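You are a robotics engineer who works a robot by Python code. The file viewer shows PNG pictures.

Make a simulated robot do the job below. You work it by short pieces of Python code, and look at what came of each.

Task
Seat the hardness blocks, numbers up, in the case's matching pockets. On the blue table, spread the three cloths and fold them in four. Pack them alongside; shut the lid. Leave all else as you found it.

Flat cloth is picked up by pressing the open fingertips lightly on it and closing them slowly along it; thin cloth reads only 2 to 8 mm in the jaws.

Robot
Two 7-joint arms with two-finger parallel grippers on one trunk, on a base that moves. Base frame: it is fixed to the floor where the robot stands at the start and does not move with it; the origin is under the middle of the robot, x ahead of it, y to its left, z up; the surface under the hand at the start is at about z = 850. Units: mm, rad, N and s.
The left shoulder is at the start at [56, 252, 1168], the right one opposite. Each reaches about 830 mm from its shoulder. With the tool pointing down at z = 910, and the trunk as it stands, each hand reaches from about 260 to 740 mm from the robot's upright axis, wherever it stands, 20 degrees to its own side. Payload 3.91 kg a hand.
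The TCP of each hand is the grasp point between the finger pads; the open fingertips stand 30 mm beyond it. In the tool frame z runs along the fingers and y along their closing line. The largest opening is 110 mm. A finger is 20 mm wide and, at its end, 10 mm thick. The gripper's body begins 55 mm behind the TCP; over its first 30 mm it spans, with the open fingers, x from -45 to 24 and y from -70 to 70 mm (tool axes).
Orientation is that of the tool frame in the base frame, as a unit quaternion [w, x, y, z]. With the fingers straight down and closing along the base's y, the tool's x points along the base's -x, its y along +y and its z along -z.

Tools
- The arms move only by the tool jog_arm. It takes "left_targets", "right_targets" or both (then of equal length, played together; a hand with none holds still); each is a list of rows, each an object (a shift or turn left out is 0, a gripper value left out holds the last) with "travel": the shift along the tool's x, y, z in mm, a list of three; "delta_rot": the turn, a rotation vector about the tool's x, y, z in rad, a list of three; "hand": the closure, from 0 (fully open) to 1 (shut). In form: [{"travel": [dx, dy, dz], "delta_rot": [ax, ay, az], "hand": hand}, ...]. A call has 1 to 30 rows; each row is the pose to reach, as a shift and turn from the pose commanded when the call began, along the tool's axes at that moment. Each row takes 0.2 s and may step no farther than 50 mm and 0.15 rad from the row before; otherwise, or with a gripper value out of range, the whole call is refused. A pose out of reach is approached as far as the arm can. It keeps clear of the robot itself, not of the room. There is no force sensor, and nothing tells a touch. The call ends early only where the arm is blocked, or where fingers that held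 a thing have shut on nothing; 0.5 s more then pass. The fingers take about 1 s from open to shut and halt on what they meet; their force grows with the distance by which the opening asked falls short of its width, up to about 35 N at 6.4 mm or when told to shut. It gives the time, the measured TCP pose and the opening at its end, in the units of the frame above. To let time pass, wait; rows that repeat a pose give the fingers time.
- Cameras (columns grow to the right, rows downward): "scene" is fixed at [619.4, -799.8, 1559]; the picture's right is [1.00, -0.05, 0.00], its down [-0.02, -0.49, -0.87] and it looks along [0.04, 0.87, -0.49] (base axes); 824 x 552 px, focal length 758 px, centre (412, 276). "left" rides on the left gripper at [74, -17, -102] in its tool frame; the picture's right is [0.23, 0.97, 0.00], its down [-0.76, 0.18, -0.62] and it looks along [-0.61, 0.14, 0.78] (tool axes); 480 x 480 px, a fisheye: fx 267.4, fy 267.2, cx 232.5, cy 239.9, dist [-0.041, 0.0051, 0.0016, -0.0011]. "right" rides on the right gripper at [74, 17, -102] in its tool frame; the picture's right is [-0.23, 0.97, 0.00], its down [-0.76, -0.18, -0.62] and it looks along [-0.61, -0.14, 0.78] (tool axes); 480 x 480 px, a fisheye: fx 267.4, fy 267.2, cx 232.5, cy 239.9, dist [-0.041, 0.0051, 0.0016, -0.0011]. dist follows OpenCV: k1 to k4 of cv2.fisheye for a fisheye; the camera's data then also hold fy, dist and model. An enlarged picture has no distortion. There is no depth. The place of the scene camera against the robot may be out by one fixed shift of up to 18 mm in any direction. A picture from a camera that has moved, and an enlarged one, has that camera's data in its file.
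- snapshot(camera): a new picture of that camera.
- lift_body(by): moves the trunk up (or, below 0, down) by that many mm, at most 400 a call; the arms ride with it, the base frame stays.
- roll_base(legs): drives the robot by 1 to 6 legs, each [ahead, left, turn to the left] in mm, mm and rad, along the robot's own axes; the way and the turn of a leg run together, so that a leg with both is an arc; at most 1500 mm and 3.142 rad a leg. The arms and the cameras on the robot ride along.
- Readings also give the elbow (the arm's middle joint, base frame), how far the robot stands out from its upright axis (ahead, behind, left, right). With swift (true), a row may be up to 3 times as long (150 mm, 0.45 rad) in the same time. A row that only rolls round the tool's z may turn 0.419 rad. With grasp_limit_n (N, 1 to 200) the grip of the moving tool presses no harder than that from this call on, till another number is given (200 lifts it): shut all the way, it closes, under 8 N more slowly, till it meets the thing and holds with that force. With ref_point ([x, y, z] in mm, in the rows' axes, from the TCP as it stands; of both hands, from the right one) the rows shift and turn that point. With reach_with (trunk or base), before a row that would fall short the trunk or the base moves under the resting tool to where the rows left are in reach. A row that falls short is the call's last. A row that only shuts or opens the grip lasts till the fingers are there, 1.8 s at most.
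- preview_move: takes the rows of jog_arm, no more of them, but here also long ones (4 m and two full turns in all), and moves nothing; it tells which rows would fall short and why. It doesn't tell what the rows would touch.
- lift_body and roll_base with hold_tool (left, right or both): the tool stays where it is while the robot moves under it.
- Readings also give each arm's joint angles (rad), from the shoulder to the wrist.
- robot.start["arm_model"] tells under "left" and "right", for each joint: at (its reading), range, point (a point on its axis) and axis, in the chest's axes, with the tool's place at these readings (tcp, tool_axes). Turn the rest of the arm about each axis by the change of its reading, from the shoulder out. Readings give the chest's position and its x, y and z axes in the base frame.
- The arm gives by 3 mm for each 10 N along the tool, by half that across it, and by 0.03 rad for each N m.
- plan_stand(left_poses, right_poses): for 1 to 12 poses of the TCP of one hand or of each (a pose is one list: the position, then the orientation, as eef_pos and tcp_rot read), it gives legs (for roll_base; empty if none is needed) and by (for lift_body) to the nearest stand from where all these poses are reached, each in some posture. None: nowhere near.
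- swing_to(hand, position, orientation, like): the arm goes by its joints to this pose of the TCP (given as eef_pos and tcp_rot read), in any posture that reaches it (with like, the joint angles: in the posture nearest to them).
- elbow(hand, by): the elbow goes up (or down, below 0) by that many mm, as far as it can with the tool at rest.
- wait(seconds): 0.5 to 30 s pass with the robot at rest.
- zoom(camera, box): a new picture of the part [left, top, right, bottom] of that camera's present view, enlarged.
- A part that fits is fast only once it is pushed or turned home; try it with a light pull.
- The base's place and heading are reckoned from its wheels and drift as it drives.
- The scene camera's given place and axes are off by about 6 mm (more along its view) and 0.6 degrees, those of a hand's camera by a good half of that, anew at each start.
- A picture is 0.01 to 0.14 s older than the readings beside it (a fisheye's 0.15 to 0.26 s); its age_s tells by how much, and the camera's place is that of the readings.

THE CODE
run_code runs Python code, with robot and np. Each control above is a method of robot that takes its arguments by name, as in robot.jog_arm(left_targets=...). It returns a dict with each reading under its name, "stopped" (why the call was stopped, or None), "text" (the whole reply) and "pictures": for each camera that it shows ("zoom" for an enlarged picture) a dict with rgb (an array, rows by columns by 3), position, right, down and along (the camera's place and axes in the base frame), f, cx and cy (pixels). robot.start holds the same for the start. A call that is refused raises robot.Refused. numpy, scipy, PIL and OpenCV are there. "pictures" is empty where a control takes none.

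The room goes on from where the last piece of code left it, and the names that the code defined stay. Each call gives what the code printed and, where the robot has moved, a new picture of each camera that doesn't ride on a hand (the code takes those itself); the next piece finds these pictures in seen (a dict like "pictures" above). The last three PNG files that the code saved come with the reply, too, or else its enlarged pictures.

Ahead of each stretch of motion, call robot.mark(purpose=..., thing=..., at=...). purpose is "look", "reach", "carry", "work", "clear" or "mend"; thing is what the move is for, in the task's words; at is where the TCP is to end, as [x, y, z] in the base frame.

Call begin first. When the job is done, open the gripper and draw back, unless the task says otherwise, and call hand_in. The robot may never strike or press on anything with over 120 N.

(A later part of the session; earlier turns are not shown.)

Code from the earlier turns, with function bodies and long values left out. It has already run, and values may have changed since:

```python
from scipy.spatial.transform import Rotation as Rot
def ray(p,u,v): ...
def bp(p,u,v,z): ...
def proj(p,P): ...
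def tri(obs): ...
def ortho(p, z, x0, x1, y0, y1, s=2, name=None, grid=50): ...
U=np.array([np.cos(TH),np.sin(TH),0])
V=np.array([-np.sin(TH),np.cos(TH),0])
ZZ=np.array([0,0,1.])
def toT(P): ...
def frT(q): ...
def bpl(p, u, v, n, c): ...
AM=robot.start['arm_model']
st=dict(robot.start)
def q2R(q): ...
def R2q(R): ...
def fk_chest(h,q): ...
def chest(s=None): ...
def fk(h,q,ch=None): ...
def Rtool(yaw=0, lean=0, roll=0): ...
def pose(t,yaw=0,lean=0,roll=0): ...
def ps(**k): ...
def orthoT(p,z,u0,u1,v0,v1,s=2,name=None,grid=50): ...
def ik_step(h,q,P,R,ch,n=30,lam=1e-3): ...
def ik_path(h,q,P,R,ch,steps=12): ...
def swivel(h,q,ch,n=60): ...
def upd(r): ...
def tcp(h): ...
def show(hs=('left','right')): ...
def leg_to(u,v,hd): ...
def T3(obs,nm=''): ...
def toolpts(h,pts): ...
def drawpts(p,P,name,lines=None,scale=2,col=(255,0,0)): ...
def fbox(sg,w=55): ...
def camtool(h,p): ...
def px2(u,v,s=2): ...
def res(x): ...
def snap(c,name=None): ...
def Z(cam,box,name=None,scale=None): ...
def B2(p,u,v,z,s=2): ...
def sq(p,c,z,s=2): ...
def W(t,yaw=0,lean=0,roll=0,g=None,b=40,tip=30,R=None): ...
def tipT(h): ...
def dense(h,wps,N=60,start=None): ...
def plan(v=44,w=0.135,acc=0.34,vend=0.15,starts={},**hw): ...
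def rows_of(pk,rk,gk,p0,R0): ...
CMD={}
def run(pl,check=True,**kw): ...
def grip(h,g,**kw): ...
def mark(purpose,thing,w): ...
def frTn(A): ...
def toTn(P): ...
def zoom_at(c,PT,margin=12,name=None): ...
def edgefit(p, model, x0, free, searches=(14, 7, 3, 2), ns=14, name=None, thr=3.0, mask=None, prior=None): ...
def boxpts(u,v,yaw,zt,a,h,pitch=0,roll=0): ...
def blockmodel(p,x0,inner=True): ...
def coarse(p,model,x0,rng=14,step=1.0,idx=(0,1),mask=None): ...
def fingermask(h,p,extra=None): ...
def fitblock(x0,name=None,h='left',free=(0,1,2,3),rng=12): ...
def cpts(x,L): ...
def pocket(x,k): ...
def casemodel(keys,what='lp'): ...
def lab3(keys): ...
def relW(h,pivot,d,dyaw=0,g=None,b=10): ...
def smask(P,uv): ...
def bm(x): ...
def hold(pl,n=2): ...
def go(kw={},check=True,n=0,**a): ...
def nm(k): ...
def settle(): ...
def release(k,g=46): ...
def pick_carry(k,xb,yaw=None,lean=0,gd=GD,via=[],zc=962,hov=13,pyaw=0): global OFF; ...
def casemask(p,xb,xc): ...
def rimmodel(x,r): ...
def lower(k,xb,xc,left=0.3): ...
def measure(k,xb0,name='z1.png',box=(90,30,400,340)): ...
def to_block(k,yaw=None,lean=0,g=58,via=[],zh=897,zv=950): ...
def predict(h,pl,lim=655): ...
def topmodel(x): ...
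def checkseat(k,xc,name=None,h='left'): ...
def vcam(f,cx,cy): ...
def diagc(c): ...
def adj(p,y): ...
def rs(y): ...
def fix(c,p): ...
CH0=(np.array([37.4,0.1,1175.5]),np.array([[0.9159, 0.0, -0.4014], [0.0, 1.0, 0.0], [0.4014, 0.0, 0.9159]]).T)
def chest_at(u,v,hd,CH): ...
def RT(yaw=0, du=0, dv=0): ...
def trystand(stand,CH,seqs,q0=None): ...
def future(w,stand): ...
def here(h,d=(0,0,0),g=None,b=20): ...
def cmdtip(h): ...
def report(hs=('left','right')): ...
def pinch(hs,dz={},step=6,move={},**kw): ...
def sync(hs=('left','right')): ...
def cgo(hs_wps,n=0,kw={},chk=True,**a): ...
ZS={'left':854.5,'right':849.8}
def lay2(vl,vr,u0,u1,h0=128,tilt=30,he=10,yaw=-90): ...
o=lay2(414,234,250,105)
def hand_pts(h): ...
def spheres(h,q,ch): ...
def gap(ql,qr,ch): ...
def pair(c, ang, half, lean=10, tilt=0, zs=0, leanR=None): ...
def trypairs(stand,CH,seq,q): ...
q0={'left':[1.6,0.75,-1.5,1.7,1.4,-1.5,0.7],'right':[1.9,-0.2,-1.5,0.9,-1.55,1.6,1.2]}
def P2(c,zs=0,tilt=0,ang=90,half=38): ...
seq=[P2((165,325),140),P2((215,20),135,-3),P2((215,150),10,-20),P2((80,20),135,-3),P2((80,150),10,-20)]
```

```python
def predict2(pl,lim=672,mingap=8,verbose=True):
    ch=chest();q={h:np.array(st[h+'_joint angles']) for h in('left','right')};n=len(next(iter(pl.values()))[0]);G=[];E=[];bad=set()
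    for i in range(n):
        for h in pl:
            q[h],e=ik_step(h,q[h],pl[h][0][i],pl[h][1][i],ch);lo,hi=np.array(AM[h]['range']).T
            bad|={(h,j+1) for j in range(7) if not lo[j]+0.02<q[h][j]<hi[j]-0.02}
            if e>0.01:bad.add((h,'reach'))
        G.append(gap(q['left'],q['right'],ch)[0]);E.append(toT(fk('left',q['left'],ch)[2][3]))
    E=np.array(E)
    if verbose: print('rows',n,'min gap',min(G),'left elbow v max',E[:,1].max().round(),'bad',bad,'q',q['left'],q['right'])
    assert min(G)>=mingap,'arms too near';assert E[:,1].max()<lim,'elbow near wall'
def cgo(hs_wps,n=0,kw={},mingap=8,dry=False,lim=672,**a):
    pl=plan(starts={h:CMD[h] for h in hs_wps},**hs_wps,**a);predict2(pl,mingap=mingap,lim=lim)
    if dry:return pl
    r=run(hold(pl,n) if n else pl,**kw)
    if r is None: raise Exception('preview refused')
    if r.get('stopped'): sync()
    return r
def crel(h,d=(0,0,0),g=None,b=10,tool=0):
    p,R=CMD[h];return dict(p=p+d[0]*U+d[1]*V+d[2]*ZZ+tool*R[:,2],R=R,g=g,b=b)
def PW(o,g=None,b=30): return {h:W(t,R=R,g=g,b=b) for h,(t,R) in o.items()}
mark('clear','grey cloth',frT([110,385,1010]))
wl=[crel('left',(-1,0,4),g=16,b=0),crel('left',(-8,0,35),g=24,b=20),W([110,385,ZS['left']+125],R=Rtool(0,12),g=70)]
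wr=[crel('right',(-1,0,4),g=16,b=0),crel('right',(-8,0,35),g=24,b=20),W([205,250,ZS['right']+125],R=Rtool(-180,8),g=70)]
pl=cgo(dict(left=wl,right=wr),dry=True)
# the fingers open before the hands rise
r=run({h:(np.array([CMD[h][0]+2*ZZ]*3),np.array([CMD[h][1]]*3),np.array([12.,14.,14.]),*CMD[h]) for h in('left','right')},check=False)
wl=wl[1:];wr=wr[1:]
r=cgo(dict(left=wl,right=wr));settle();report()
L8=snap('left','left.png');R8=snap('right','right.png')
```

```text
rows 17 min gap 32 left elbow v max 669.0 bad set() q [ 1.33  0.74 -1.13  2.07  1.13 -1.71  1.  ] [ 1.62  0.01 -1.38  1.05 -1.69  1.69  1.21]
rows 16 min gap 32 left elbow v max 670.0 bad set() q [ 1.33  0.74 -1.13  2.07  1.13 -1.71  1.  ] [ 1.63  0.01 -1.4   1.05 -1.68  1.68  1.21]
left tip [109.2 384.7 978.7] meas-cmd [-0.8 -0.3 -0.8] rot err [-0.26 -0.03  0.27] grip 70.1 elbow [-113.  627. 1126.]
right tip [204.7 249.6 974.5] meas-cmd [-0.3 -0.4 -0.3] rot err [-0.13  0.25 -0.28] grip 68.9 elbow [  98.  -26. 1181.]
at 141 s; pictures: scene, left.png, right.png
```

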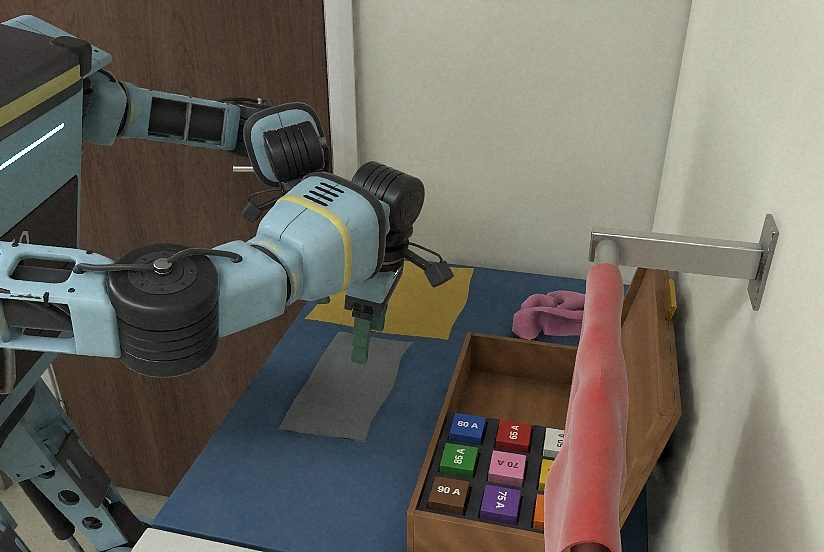

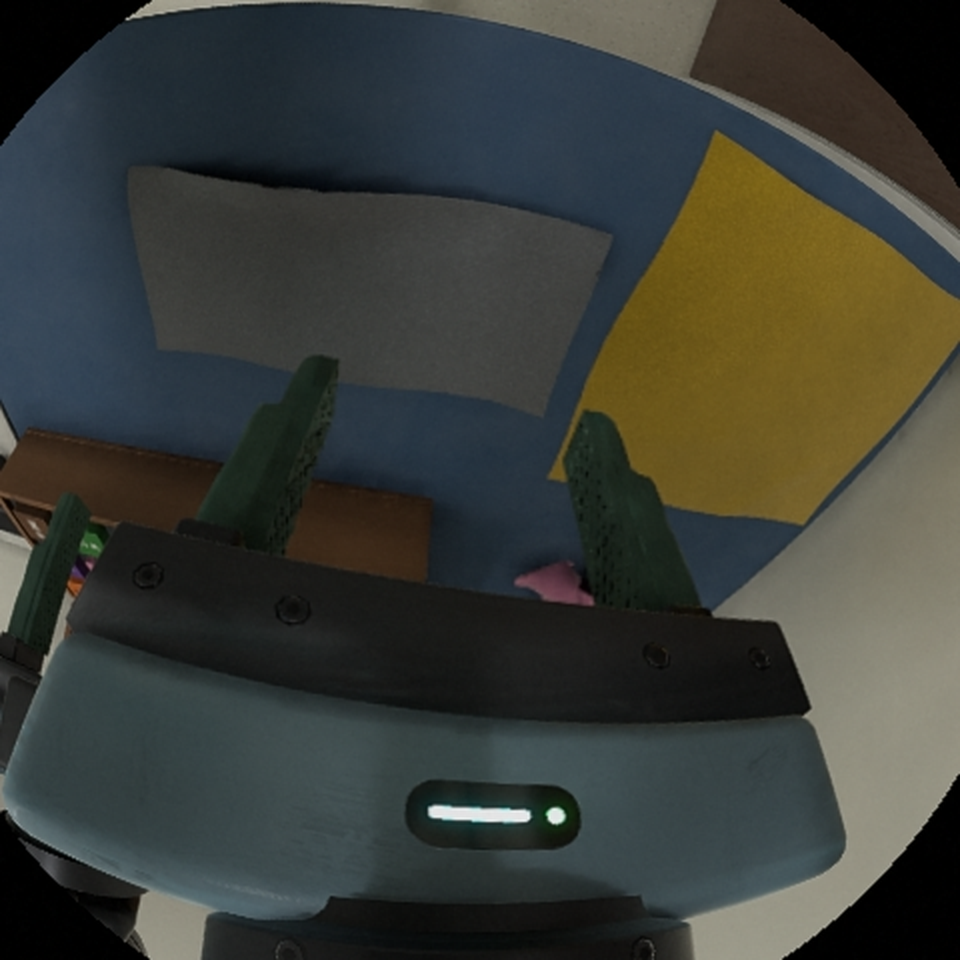

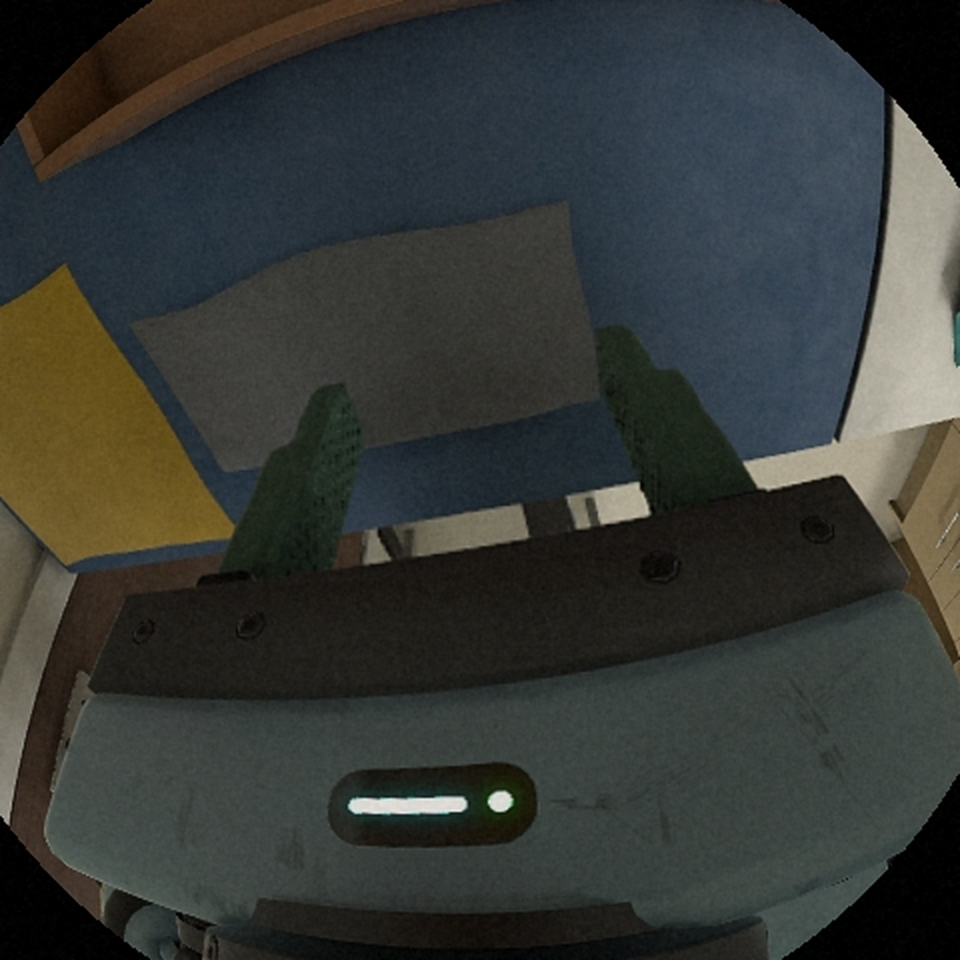

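```python
cl=[B2(L8,u,v,z) for u,v,z in((128,168,858),(612,235,858),(543,416,855),(158,349,855))];print(np.array(cl))
cr=[B2(R8,u,v,z) for u,v,z in((600,401,854),(224,473,854),(131,323,851),(568,201,851))];print(np.array(cr))
mark('reach','grey cloth',frT([127,325,885]))
r=upd(robot.lift_body(by=-60));sync();settle();show();print(st['chest axes'])
L9=snap('left');R9=snap('right')
a=orthoT(L9,856,40,300,160,500,3,'o1.png',20);b=orthoT(R9,852,40,300,160,500,3,'o2.png',20)
```

```text
[[ 89.6  204.76 858.  ]
 [ 88.82 447.52 858.  ]
 [213.65 453.72 855.  ]
 [212.49 208.42 855.  ]]
[[ 90.94 192.84 854.  ]
 [ 93.68 439.4  854.  ]
 [216.77 439.96 851.  ]
 [212.42 197.05 851.  ]]
left T [103.9 385.2 948.7] yaw -0.2 z-axis [ 0.2  -0.   -0.98] grip 70.1 elbow [ -98.  613. 1004.] q [ 1.28  0.66 -0.86  2.18  1.03 -1.93  0.97]
right T [208.8 249.9 944. ] yaw -179.8 z-axis [-0.14 -0.   -0.99] grip 68.9 elbow [ 133.  -40. 1114.] q [ 1.81  0.07 -1.41  1.23 -1.65  1.68  1.34]
t 143.1 robot [-290.2  127.9] 10.5 out [620.0, 280.0, 510.0, 320.0] chest [139.7, 62.0, 1175.2]
[[0.91, -0.1025, -0.4018], [0.1119, 0.9937, 0.0], [0.3993, -0.045, 0.9157]]
at 143 s; pictures: scene, o1.png, o2.png
```

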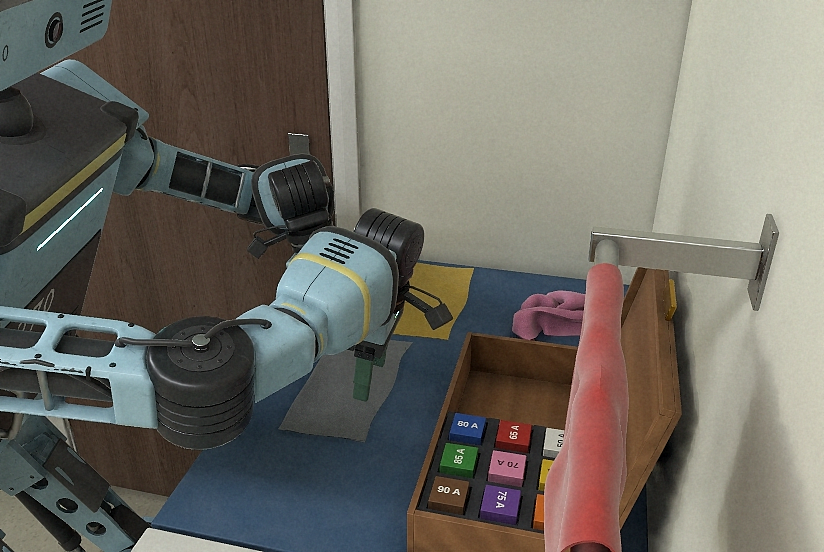

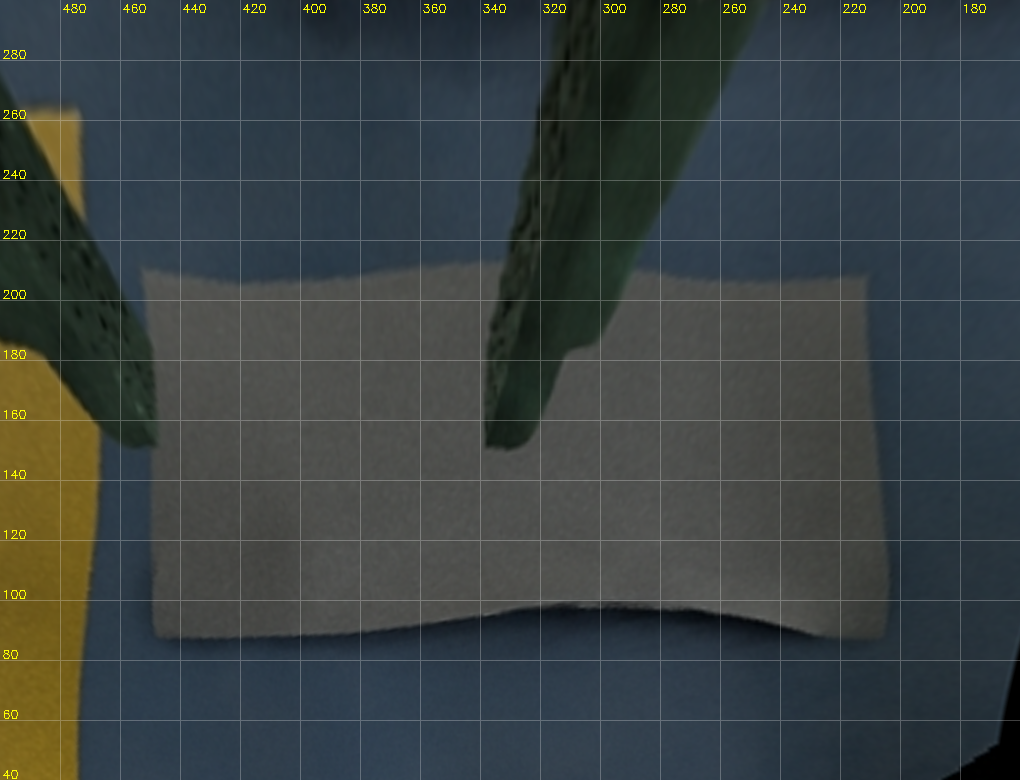

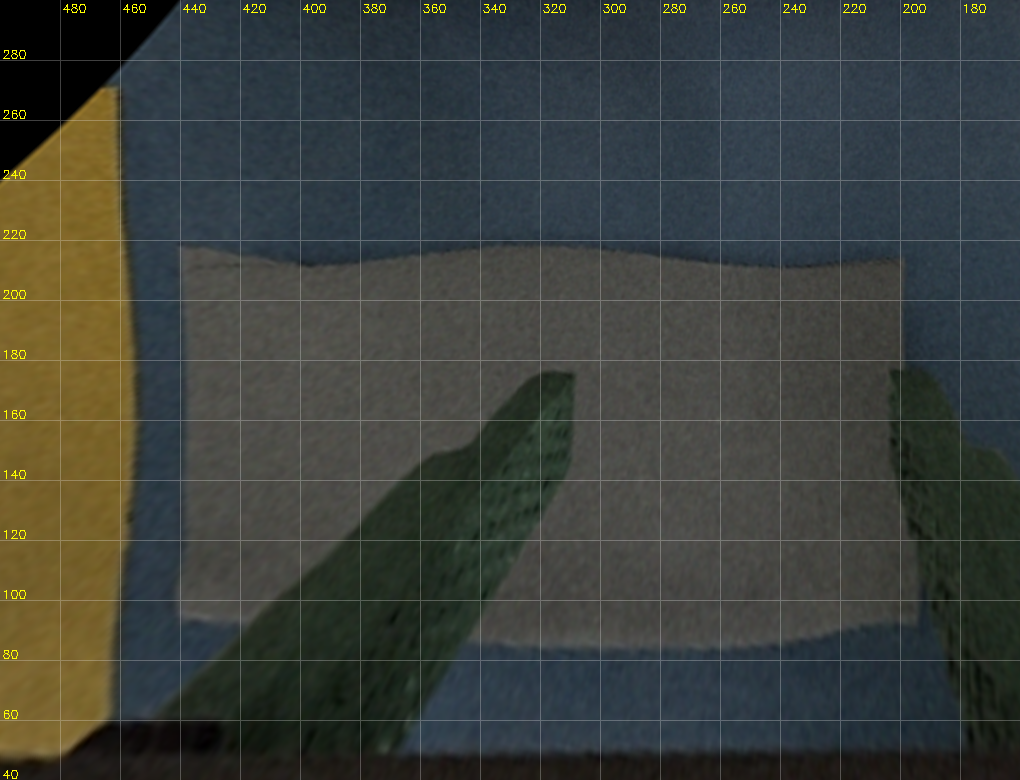

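```python
r=upd(robot.elbow(hand='left',by=140));sync();show(['left'])
wl=[W([118,327,ZS['left']+30],R=Rtool(1,12),g=70)];wr=[W([195,319,ZS['right']+30],R=Rtool(-179,8),g=70)]
r=cgo(dict(left=wl,right=wr),v=30);settle();report()
L9=snap('left');R9=snap('right')
a=orthoT(L9,856,40,300,160,500,3,'o1.png',20);b=orthoT(R9,852,40,300,160,500,3,'o2.png',20)
```

```text
left T [103.5 385.  948.5] yaw -0.0 z-axis [ 0.21 -0.   -0.98] grip 70.1 elbow [ -84.  656. 1134.] q [ 1.84  0.83 -1.52  2.19  1.27 -1.5   1.17]
t 144.7 robot [-290.1  127.8] 10.5 out [620.0, 280.0, 540.0, 320.0] chest [139.7, 61.9, 1175.2]
rows 5 min gap 20 left elbow v max 650.0 bad set() q [ 1.78  0.65 -1.57  2.12  1.17 -1.5   1.31] [ 1.78 -0.17 -1.45  0.92 -1.69  1.61  1.25]
left tip [117.6 327.2 884. ] meas-cmd [-0.4  0.2 -0.5] rot err [0.07 0.05 0.06] grip 70.1 elbow [ -42.  613. 1112.]
right tip [195.1 318.9 880.1] meas-cmd [ 0.1 -0.1  0.3] rot err [ 0.28 -0.02  0.22] grip 68.9 elbow [ 106.   33. 1106.]
at 147 s; pictures: scene, o1.png, o2.png
```

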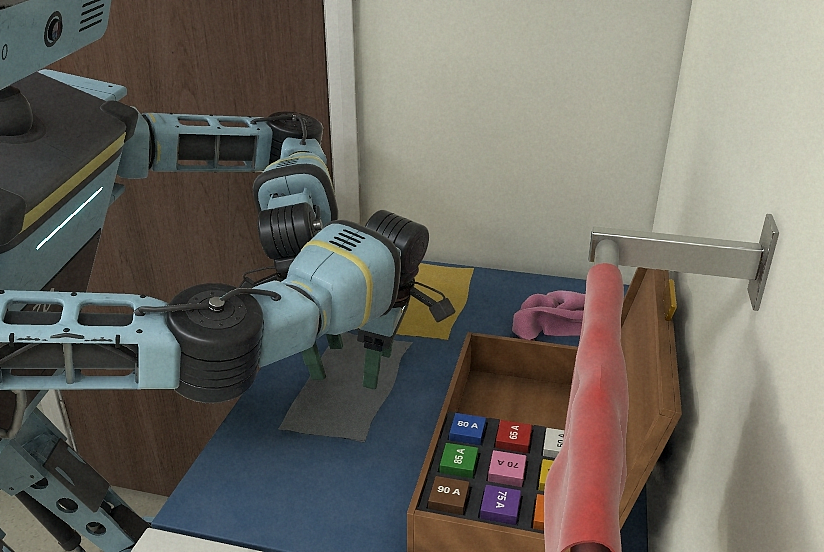

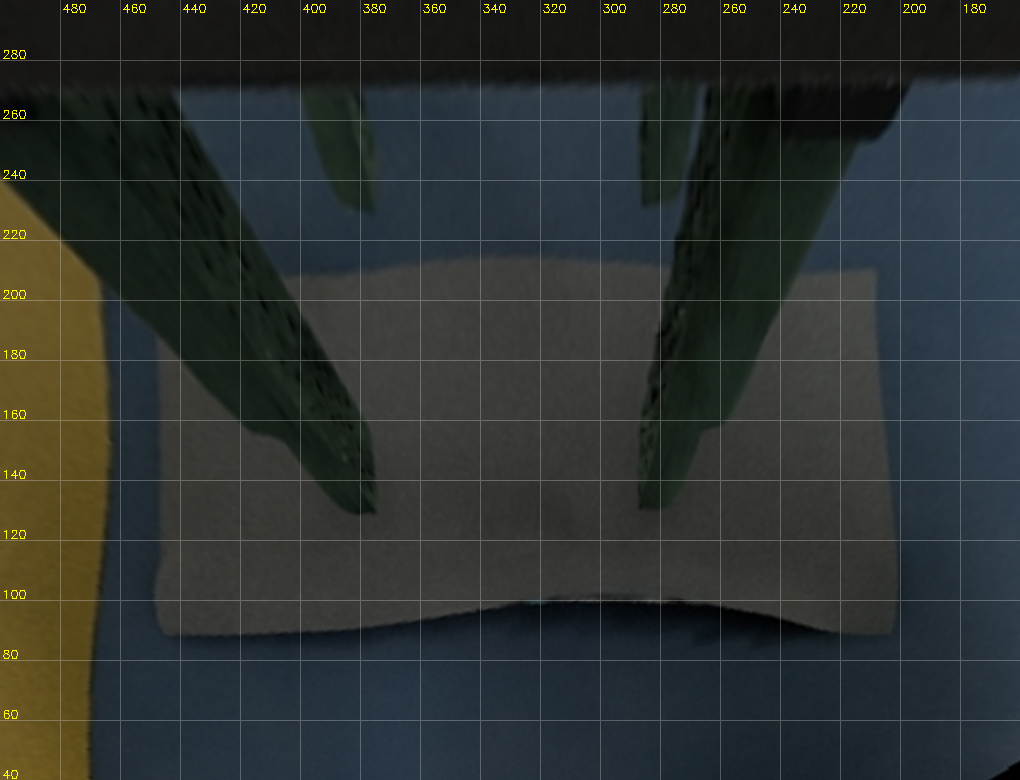

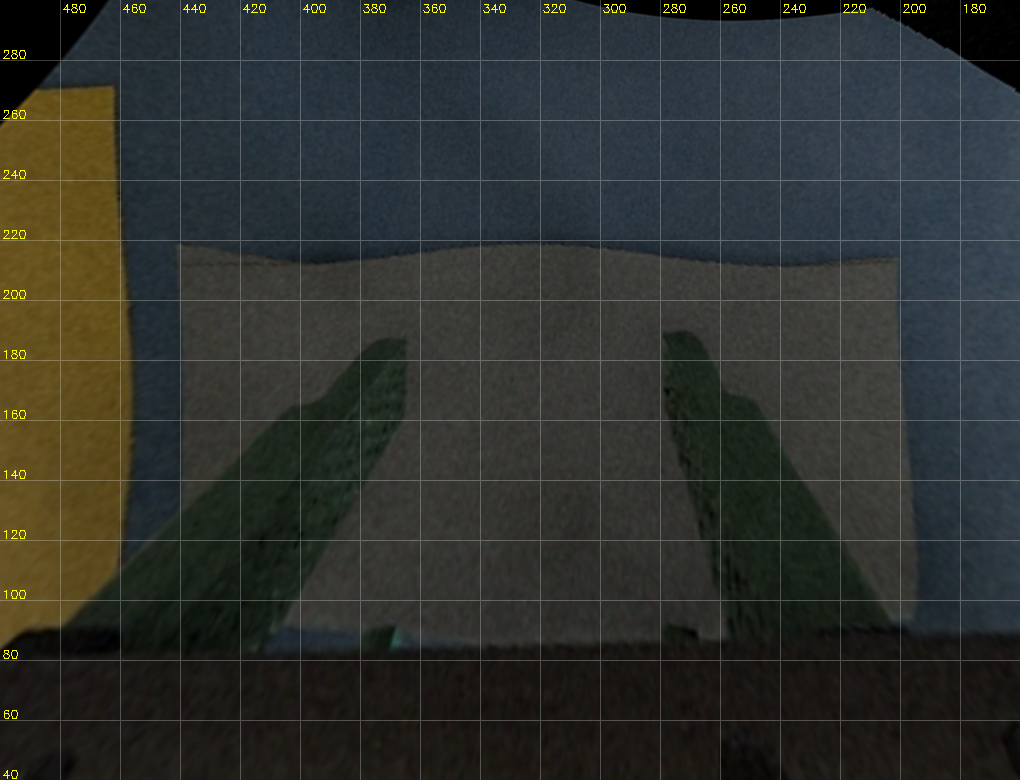

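```python
wl=[W([118,324.5,ZS['left']-0.3],R=Rtool(1,12),g=66)];wr=[W([194,320.3,ZS['right']-0.8],R=Rtool(-179,8),g=66)]
r=cgo(dict(left=wl,right=wr),v=20,vend=0.08,acc=0.25,n=1);report()
def press_dz(hs,want=2.3):
    # change of the commanded height so that it lies `want` mm under the measured one
    return {h:float(np.clip((tipT(h)-cmdtip(h))[2]-want,-2.5,4)) for h in hs}
dz=press_dz(['left','right']);print(dz)
mark('work','grey cloth',CMD['left'][0])
r=pinch(['left','right'],dz=dz,step=8)
if r.get('stopped'):sync()
report()
L8=snap('left','left.png');R8=snap('right','right.png')
ps_=Z('scene',[250,310,450,460],'z2.png')
```

```text
rows 5 min gap 19 left elbow v max 612.0 bad set() q [ 1.73  0.63 -1.61  2.09  1.1  -1.46  1.32] [ 1.73 -0.19 -1.48  0.88 -1.71  1.56  1.23]
left tip [117.5 324.3 856.4] meas-cmd [-0.5 -0.2  2.2] rot err [0.07 0.05 0.06] grip 64.4 elbow [ -43.  609. 1096.]
right tip [194.3 320.4 851.3] meas-cmd [0.3 0.1 2.3] rot err [0.18 0.1  0.23] grip 65.9 elbow [ 100.   39. 1093.]
{'left': -0.05020692137002225, 'right': -0.01551905033129497}
left tip [117.9 323.1 856.3] meas-cmd [-0.1 -1.4  2.1] rot err [ 0.11 -0.3  -0.17] grip 4.2 elbow [ -43.  609. 1094.]
right tip [194.  320.9 851.4] meas-cmd [0.  0.6 2.4] rot err [0.07 0.12 0.24] grip 2.3 elbow [ 100.   40. 1093.]
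at 157 s; pictures: scene, left.png, right.png, z2.png
```

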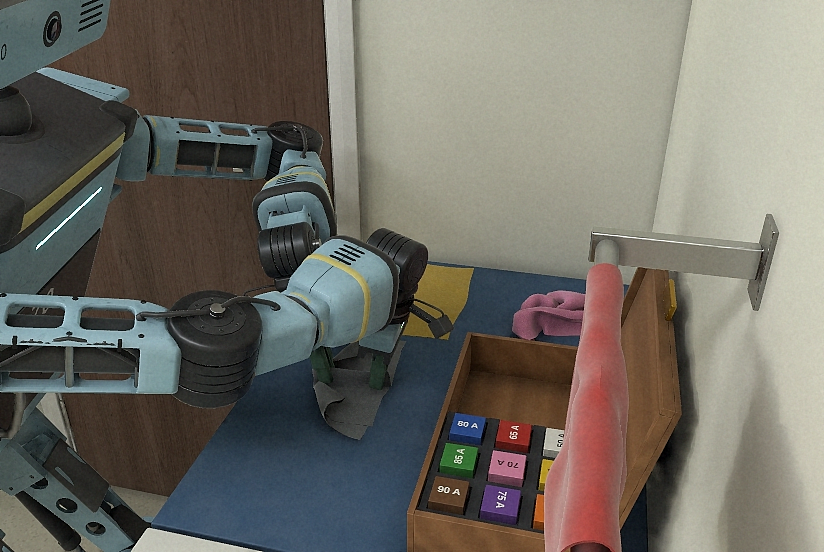

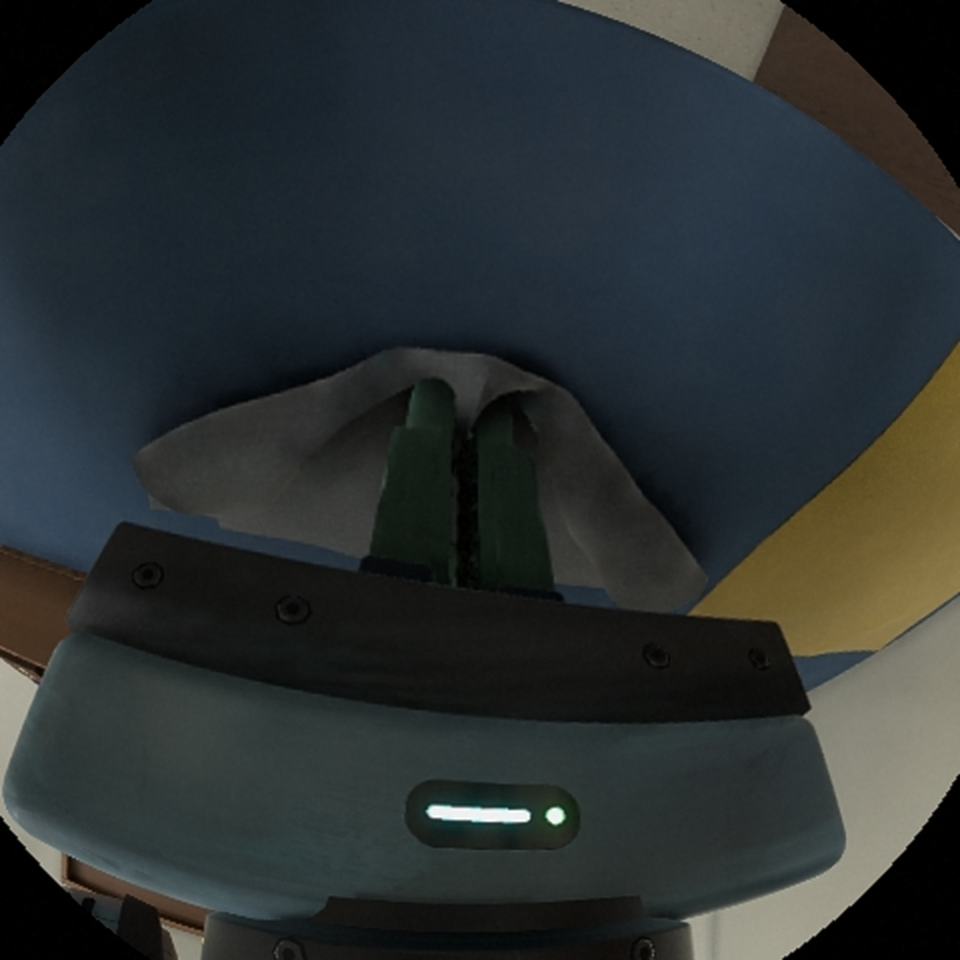

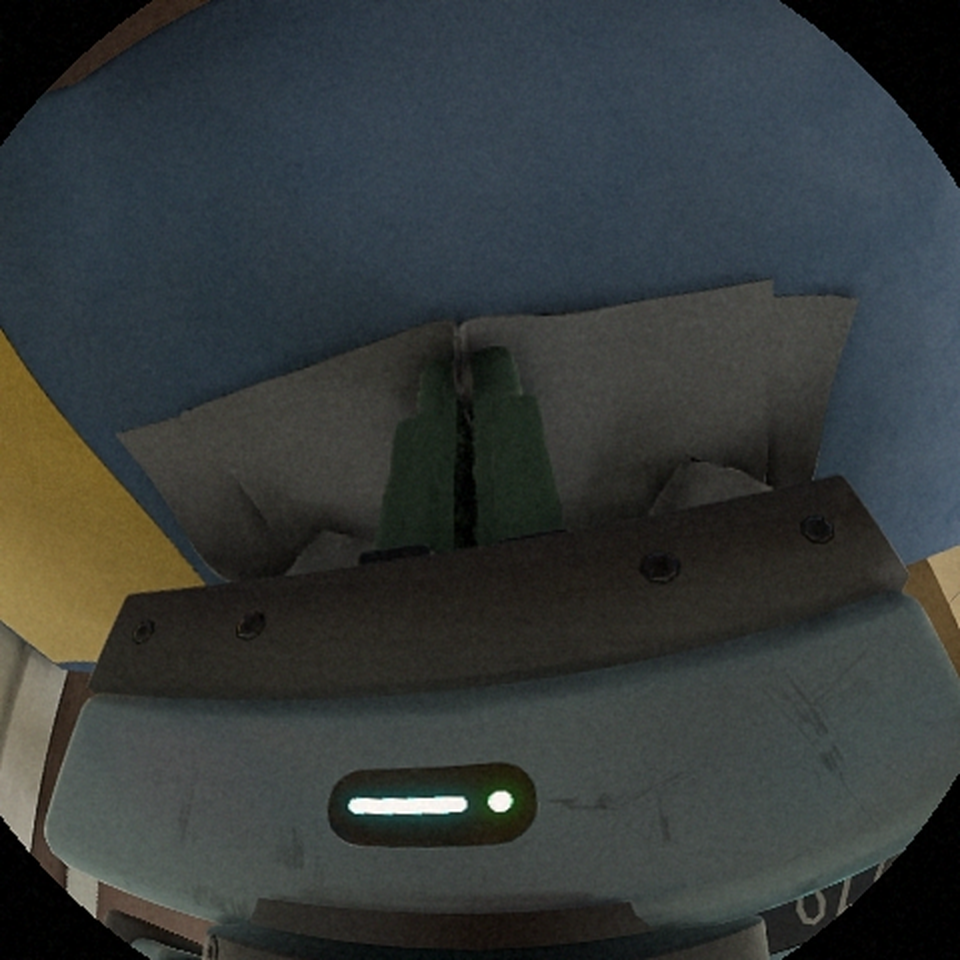

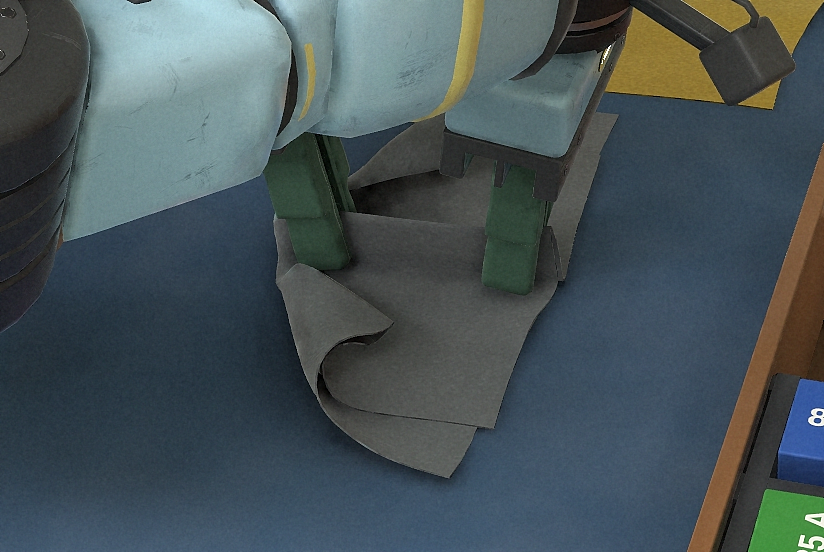

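```python
robot.mark(purpose='mend',thing='grey cloth',at=[float(x) for x in CMD['left'][0]])
def unpinch(hs,g1,step=8,dz=0):
    gs=np.linspace(13,g1,int(np.ceil((g1-13)/step))+1);gs=np.r_[gs,g1]
    return run({h:(np.array([CMD[h][0]+dz*ZZ]*len(gs)),np.array([CMD[h][1]]*len(gs)),gs,*CMD[h]) for h in hs},check=False)
r=unpinch(['left','right'],68)
if r.get('stopped'):sync()
settle();report()
L8=snap('left','left.png');R8=snap('right','right.png')
ps_=Z('scene',[250,310,450,460],'z2.png')
```

```text
left tip [118.  325.1 856.4] meas-cmd [-0.   0.6  2.2] rot err [0.2  0.04 0.27] grip 67.6 elbow [ -42.  610. 1099.]
right tip [193.7 321.2 851.5] meas-cmd [-0.3  0.9  2.5] rot err [ 0.16 -0.01  0.23] grip 67.7 elbow [ 100.   40. 1092.]
at 165 s; pictures: scene, left.png, right.png, z2.png
```

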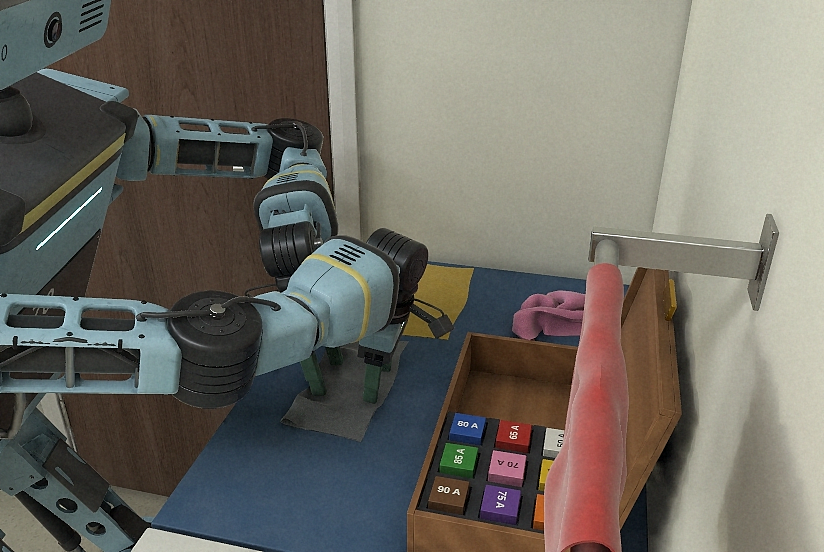

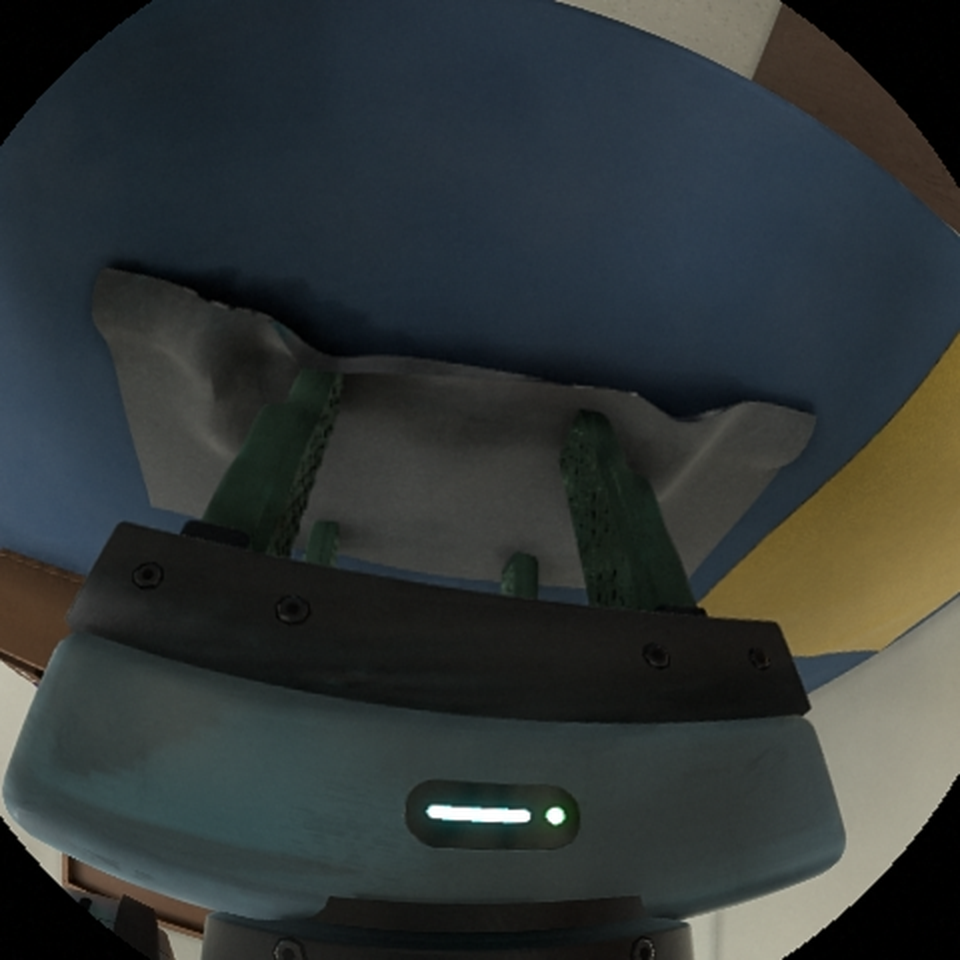

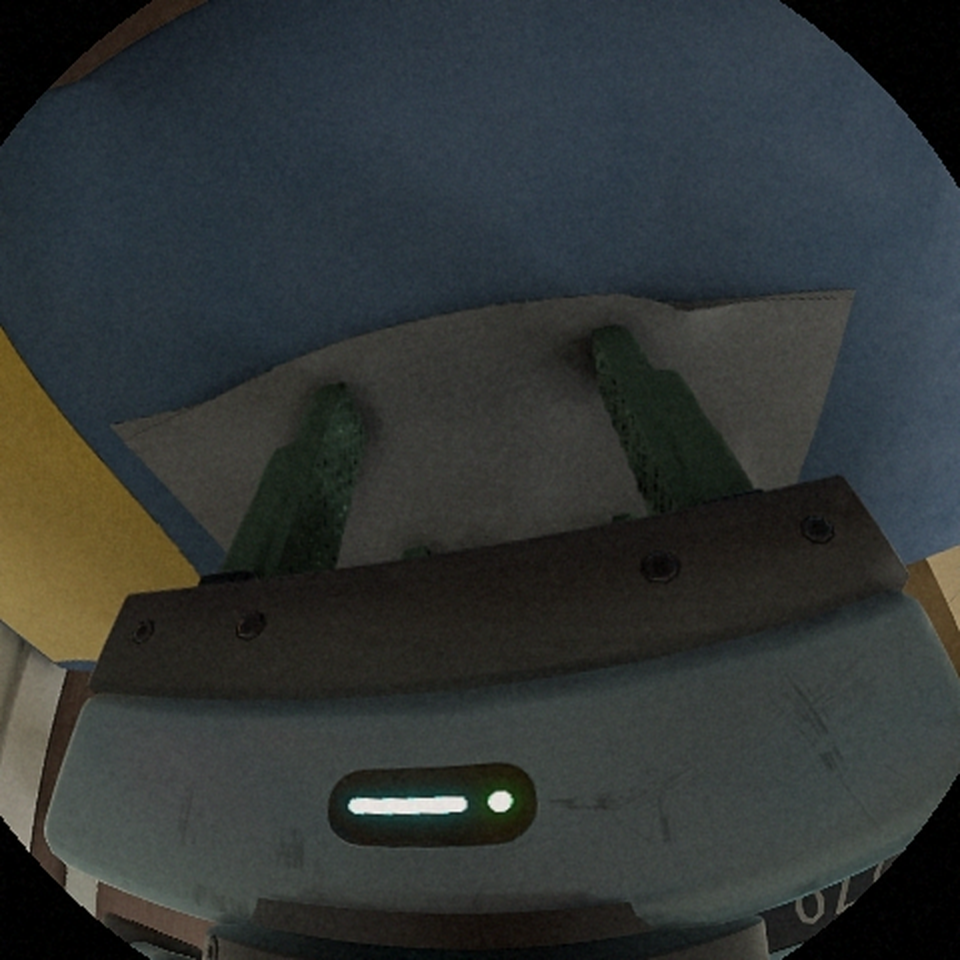

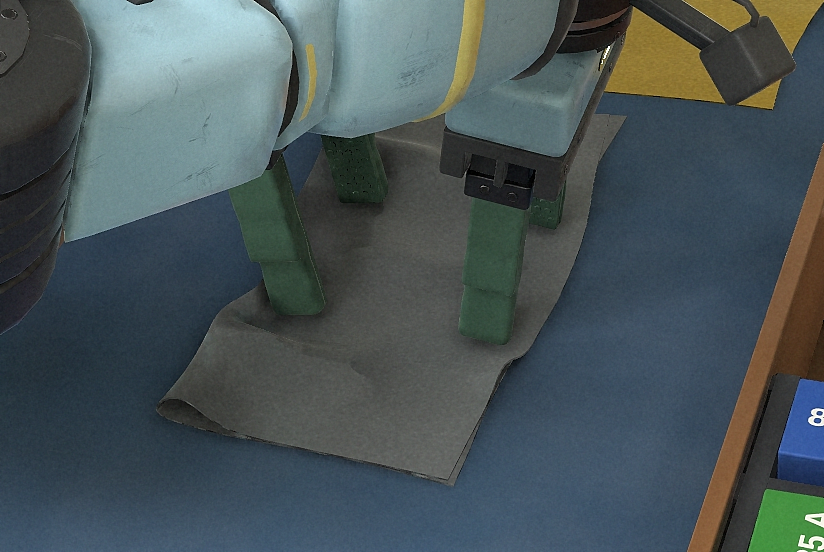

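```python
wl=[crel('left',(0,0,25),b=15),W([105,400,990],R=Rtool(-40,5))]
wr=[crel('right',(0,0,25),b=15),W([155,217,ZS['right']+32],R=RT(-180,0,2.6),g=46)]
print(RT(-180,0,2.6)[:,1]@V,RT(-180,0,2.6)[2,1])
mark('mend','grey cloth',W([155,217,850],R=RT(-180,0,2.6)))
r=cgo(dict(left=wl,right=wr),v=34);settle();report()
R9=snap('right','right.png');L9=snap('left')
a=orthoT(L9,856,40,300,160,500,3,'o1.png',20);b=orthoT(R9,851,40,300,100,440,3,'o2.png',20)
```

```text
-0.9989705697907147 -0.045362988129253774
rows 9 min gap 17 left elbow v max 661.0 bad set() q [ 2.    0.86 -1.46  2.08  1.61 -1.59  0.34] [ 1.75  0.25 -1.49  1.68 -1.79  1.57  1.6 ]
left tip [105.2 400.  990.2] meas-cmd [0.2 0.  0.2] rot err [-0.05  0.33  0.03] grip 68.0 elbow [ -89.  660. 1174.]
right tip [155.3 217.3 882. ] meas-cmd [0.3 0.3 0.2] rot err [ 0.06 -0.05 -0.09] grip 45.7 elbow [ 135. -101. 1094.]
at 168 s; pictures: scene, right.png, o1.png, o2.png
```

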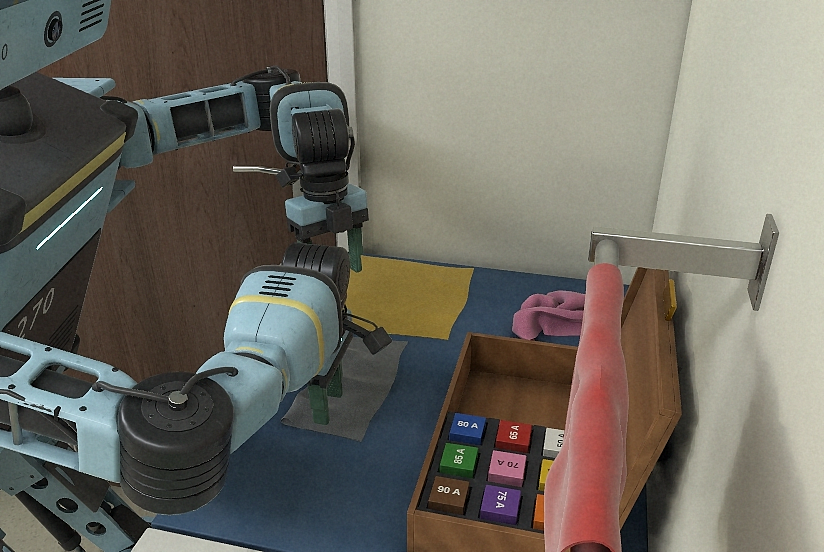

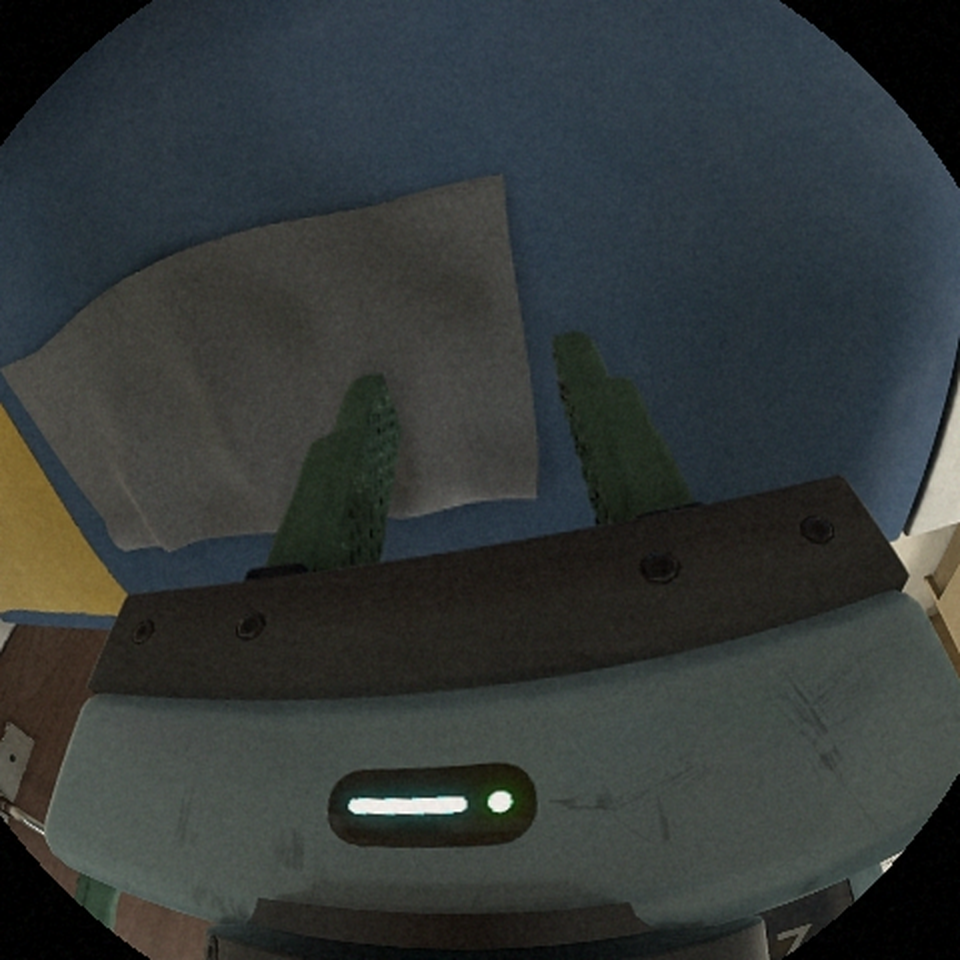

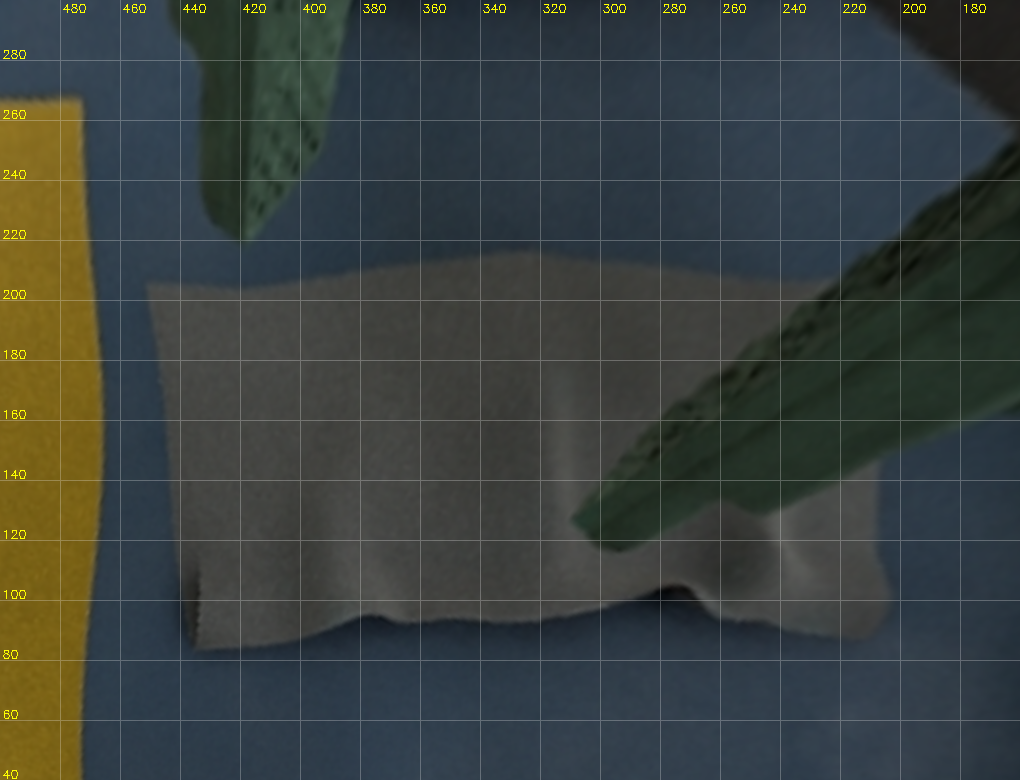

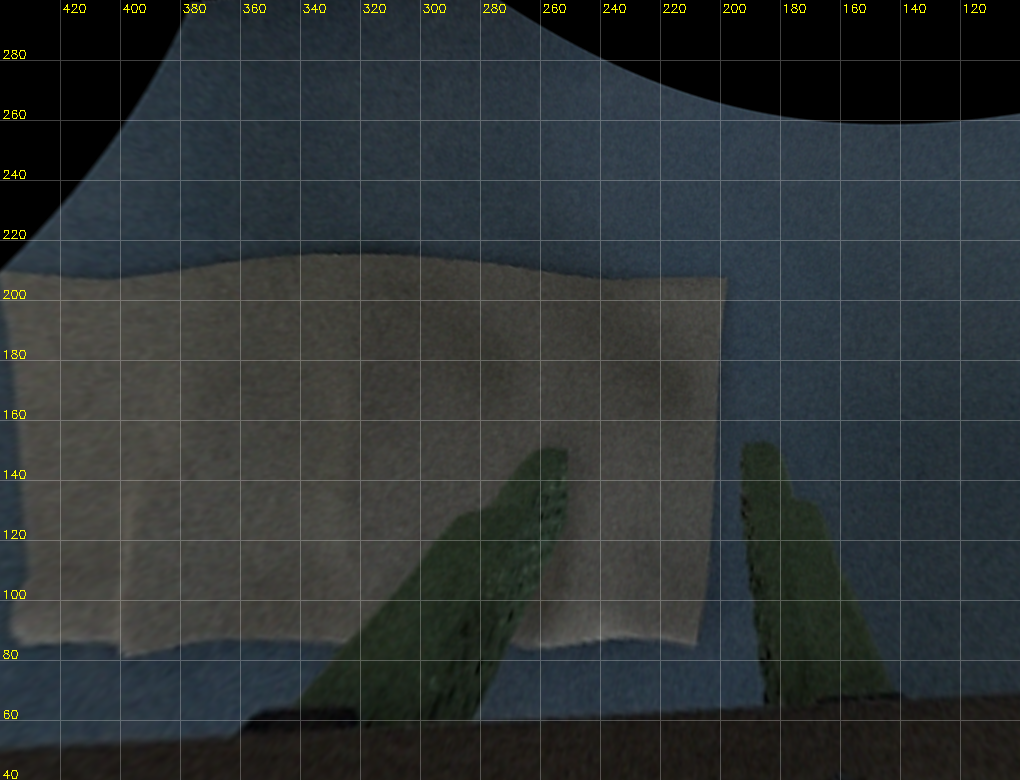

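```python
def edge_pose(h,e,d,g,g0,bite,th,yaw,press=2.3,zt=None,lean=0):
    # e: point on the edge; d: unit direction into the cloth; the inner finger stays `bite` inside the edge
    d=np.array(d,float);d/=np.linalg.norm(d);roll=min(np.degrees(np.arcsin(min(1,th/max(g,1e-3)))),np.degrees(np.arcsin(th/24)))
    d3=d[0]*U+d[1]*V;R=Rot.from_rotvec(np.cross(d3,ZZ)*np.radians(roll)).as_matrix()@Rtool(yaw,lean)
    c=np.array(e)+d*(bite-g/2);z=(ZS[h]-1.05 if zt is None else zt)+g/2*np.sin(np.radians(roll))-press+8*np.sin(np.radians(abs(lean)))
    return W([c[0],c[1],z],R=R,g=g)
def edge_down(h,e,d,g0,bite,th,yaw,**k):
    w=edge_pose(h,e,d,g0,g0,bite,th,yaw,**k);w1=dict(w,p=w['p']+10*ZZ,b=6)
    r=cgo({h:[w1,w]},v=20,vend=0.08,acc=0.25,n=1);report([h]);return press_dz([h])[h]
def edge_close(h,e,d,g0,bite,th,yaw,dz=0,step=6,**k):
    gs=np.r_[np.linspace(g0,13,int(np.ceil((g0-13)/step))+1)[1:],0,0]
    ws=[edge_pose(h,e,d,max(g,2*th),g0,bite,th,yaw,**k) for g in gs]
    r=run({h:(np.array([w['p']+dz*ZZ for w in ws]),np.array([w['R'] for w in ws]),gs,*CMD[h])},check=False)
    if r.get('stopped'):sync()
    report([h]);return r
a=np.radians(-3);dd=(-np.sin(a),np.cos(a));EA=('right',(151,202),dd,46,40,2.1,-183)
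print(edge_pose('right',(151,202),dd,46,46,40,2.1,-183)['R'][:,2]@V)
mark('reach','grey cloth',edge_pose('right',(151,202),dd,46,46,40,2.1,-183))
dz=edge_down(*EA);print(dz)
ps_=Z('scene',[270,380,390,460],'z1.png')
mark('work','grey cloth',edge_pose('right',(151,202),dd,4,46,40,2.1,-183))
r=edge_close(*EA,dz=dz)
R8=snap('right','right.png')
ps_=Z('scene',[270,370,390,450],'z2.png')
```

```text
0.0455896091953175
rows 5 min gap 97 left elbow v max 660.0 bad set() q [ 1.99  0.85 -1.45  2.08  1.61 -1.6   0.34] [ 1.69  0.24 -1.53  1.66 -1.86  1.53  1.65]
right tip [152.1 219.2 850.1] meas-cmd [0.2 0.2 2.6] rot err [-0.15  0.15  0.03] grip 45.8 elbow [ 130.  -98. 1077.]
0.3279329887998985
right tip [153.2 238.5 850.2] meas-cmd [ 0.2 -1.4  3.2] rot err [-0.25 -0.01  0.3 ] grip 2.2 elbow [ 129.  -87. 1074.]
at 171 s; pictures: scene, z1.png, right.png, z2.png
```

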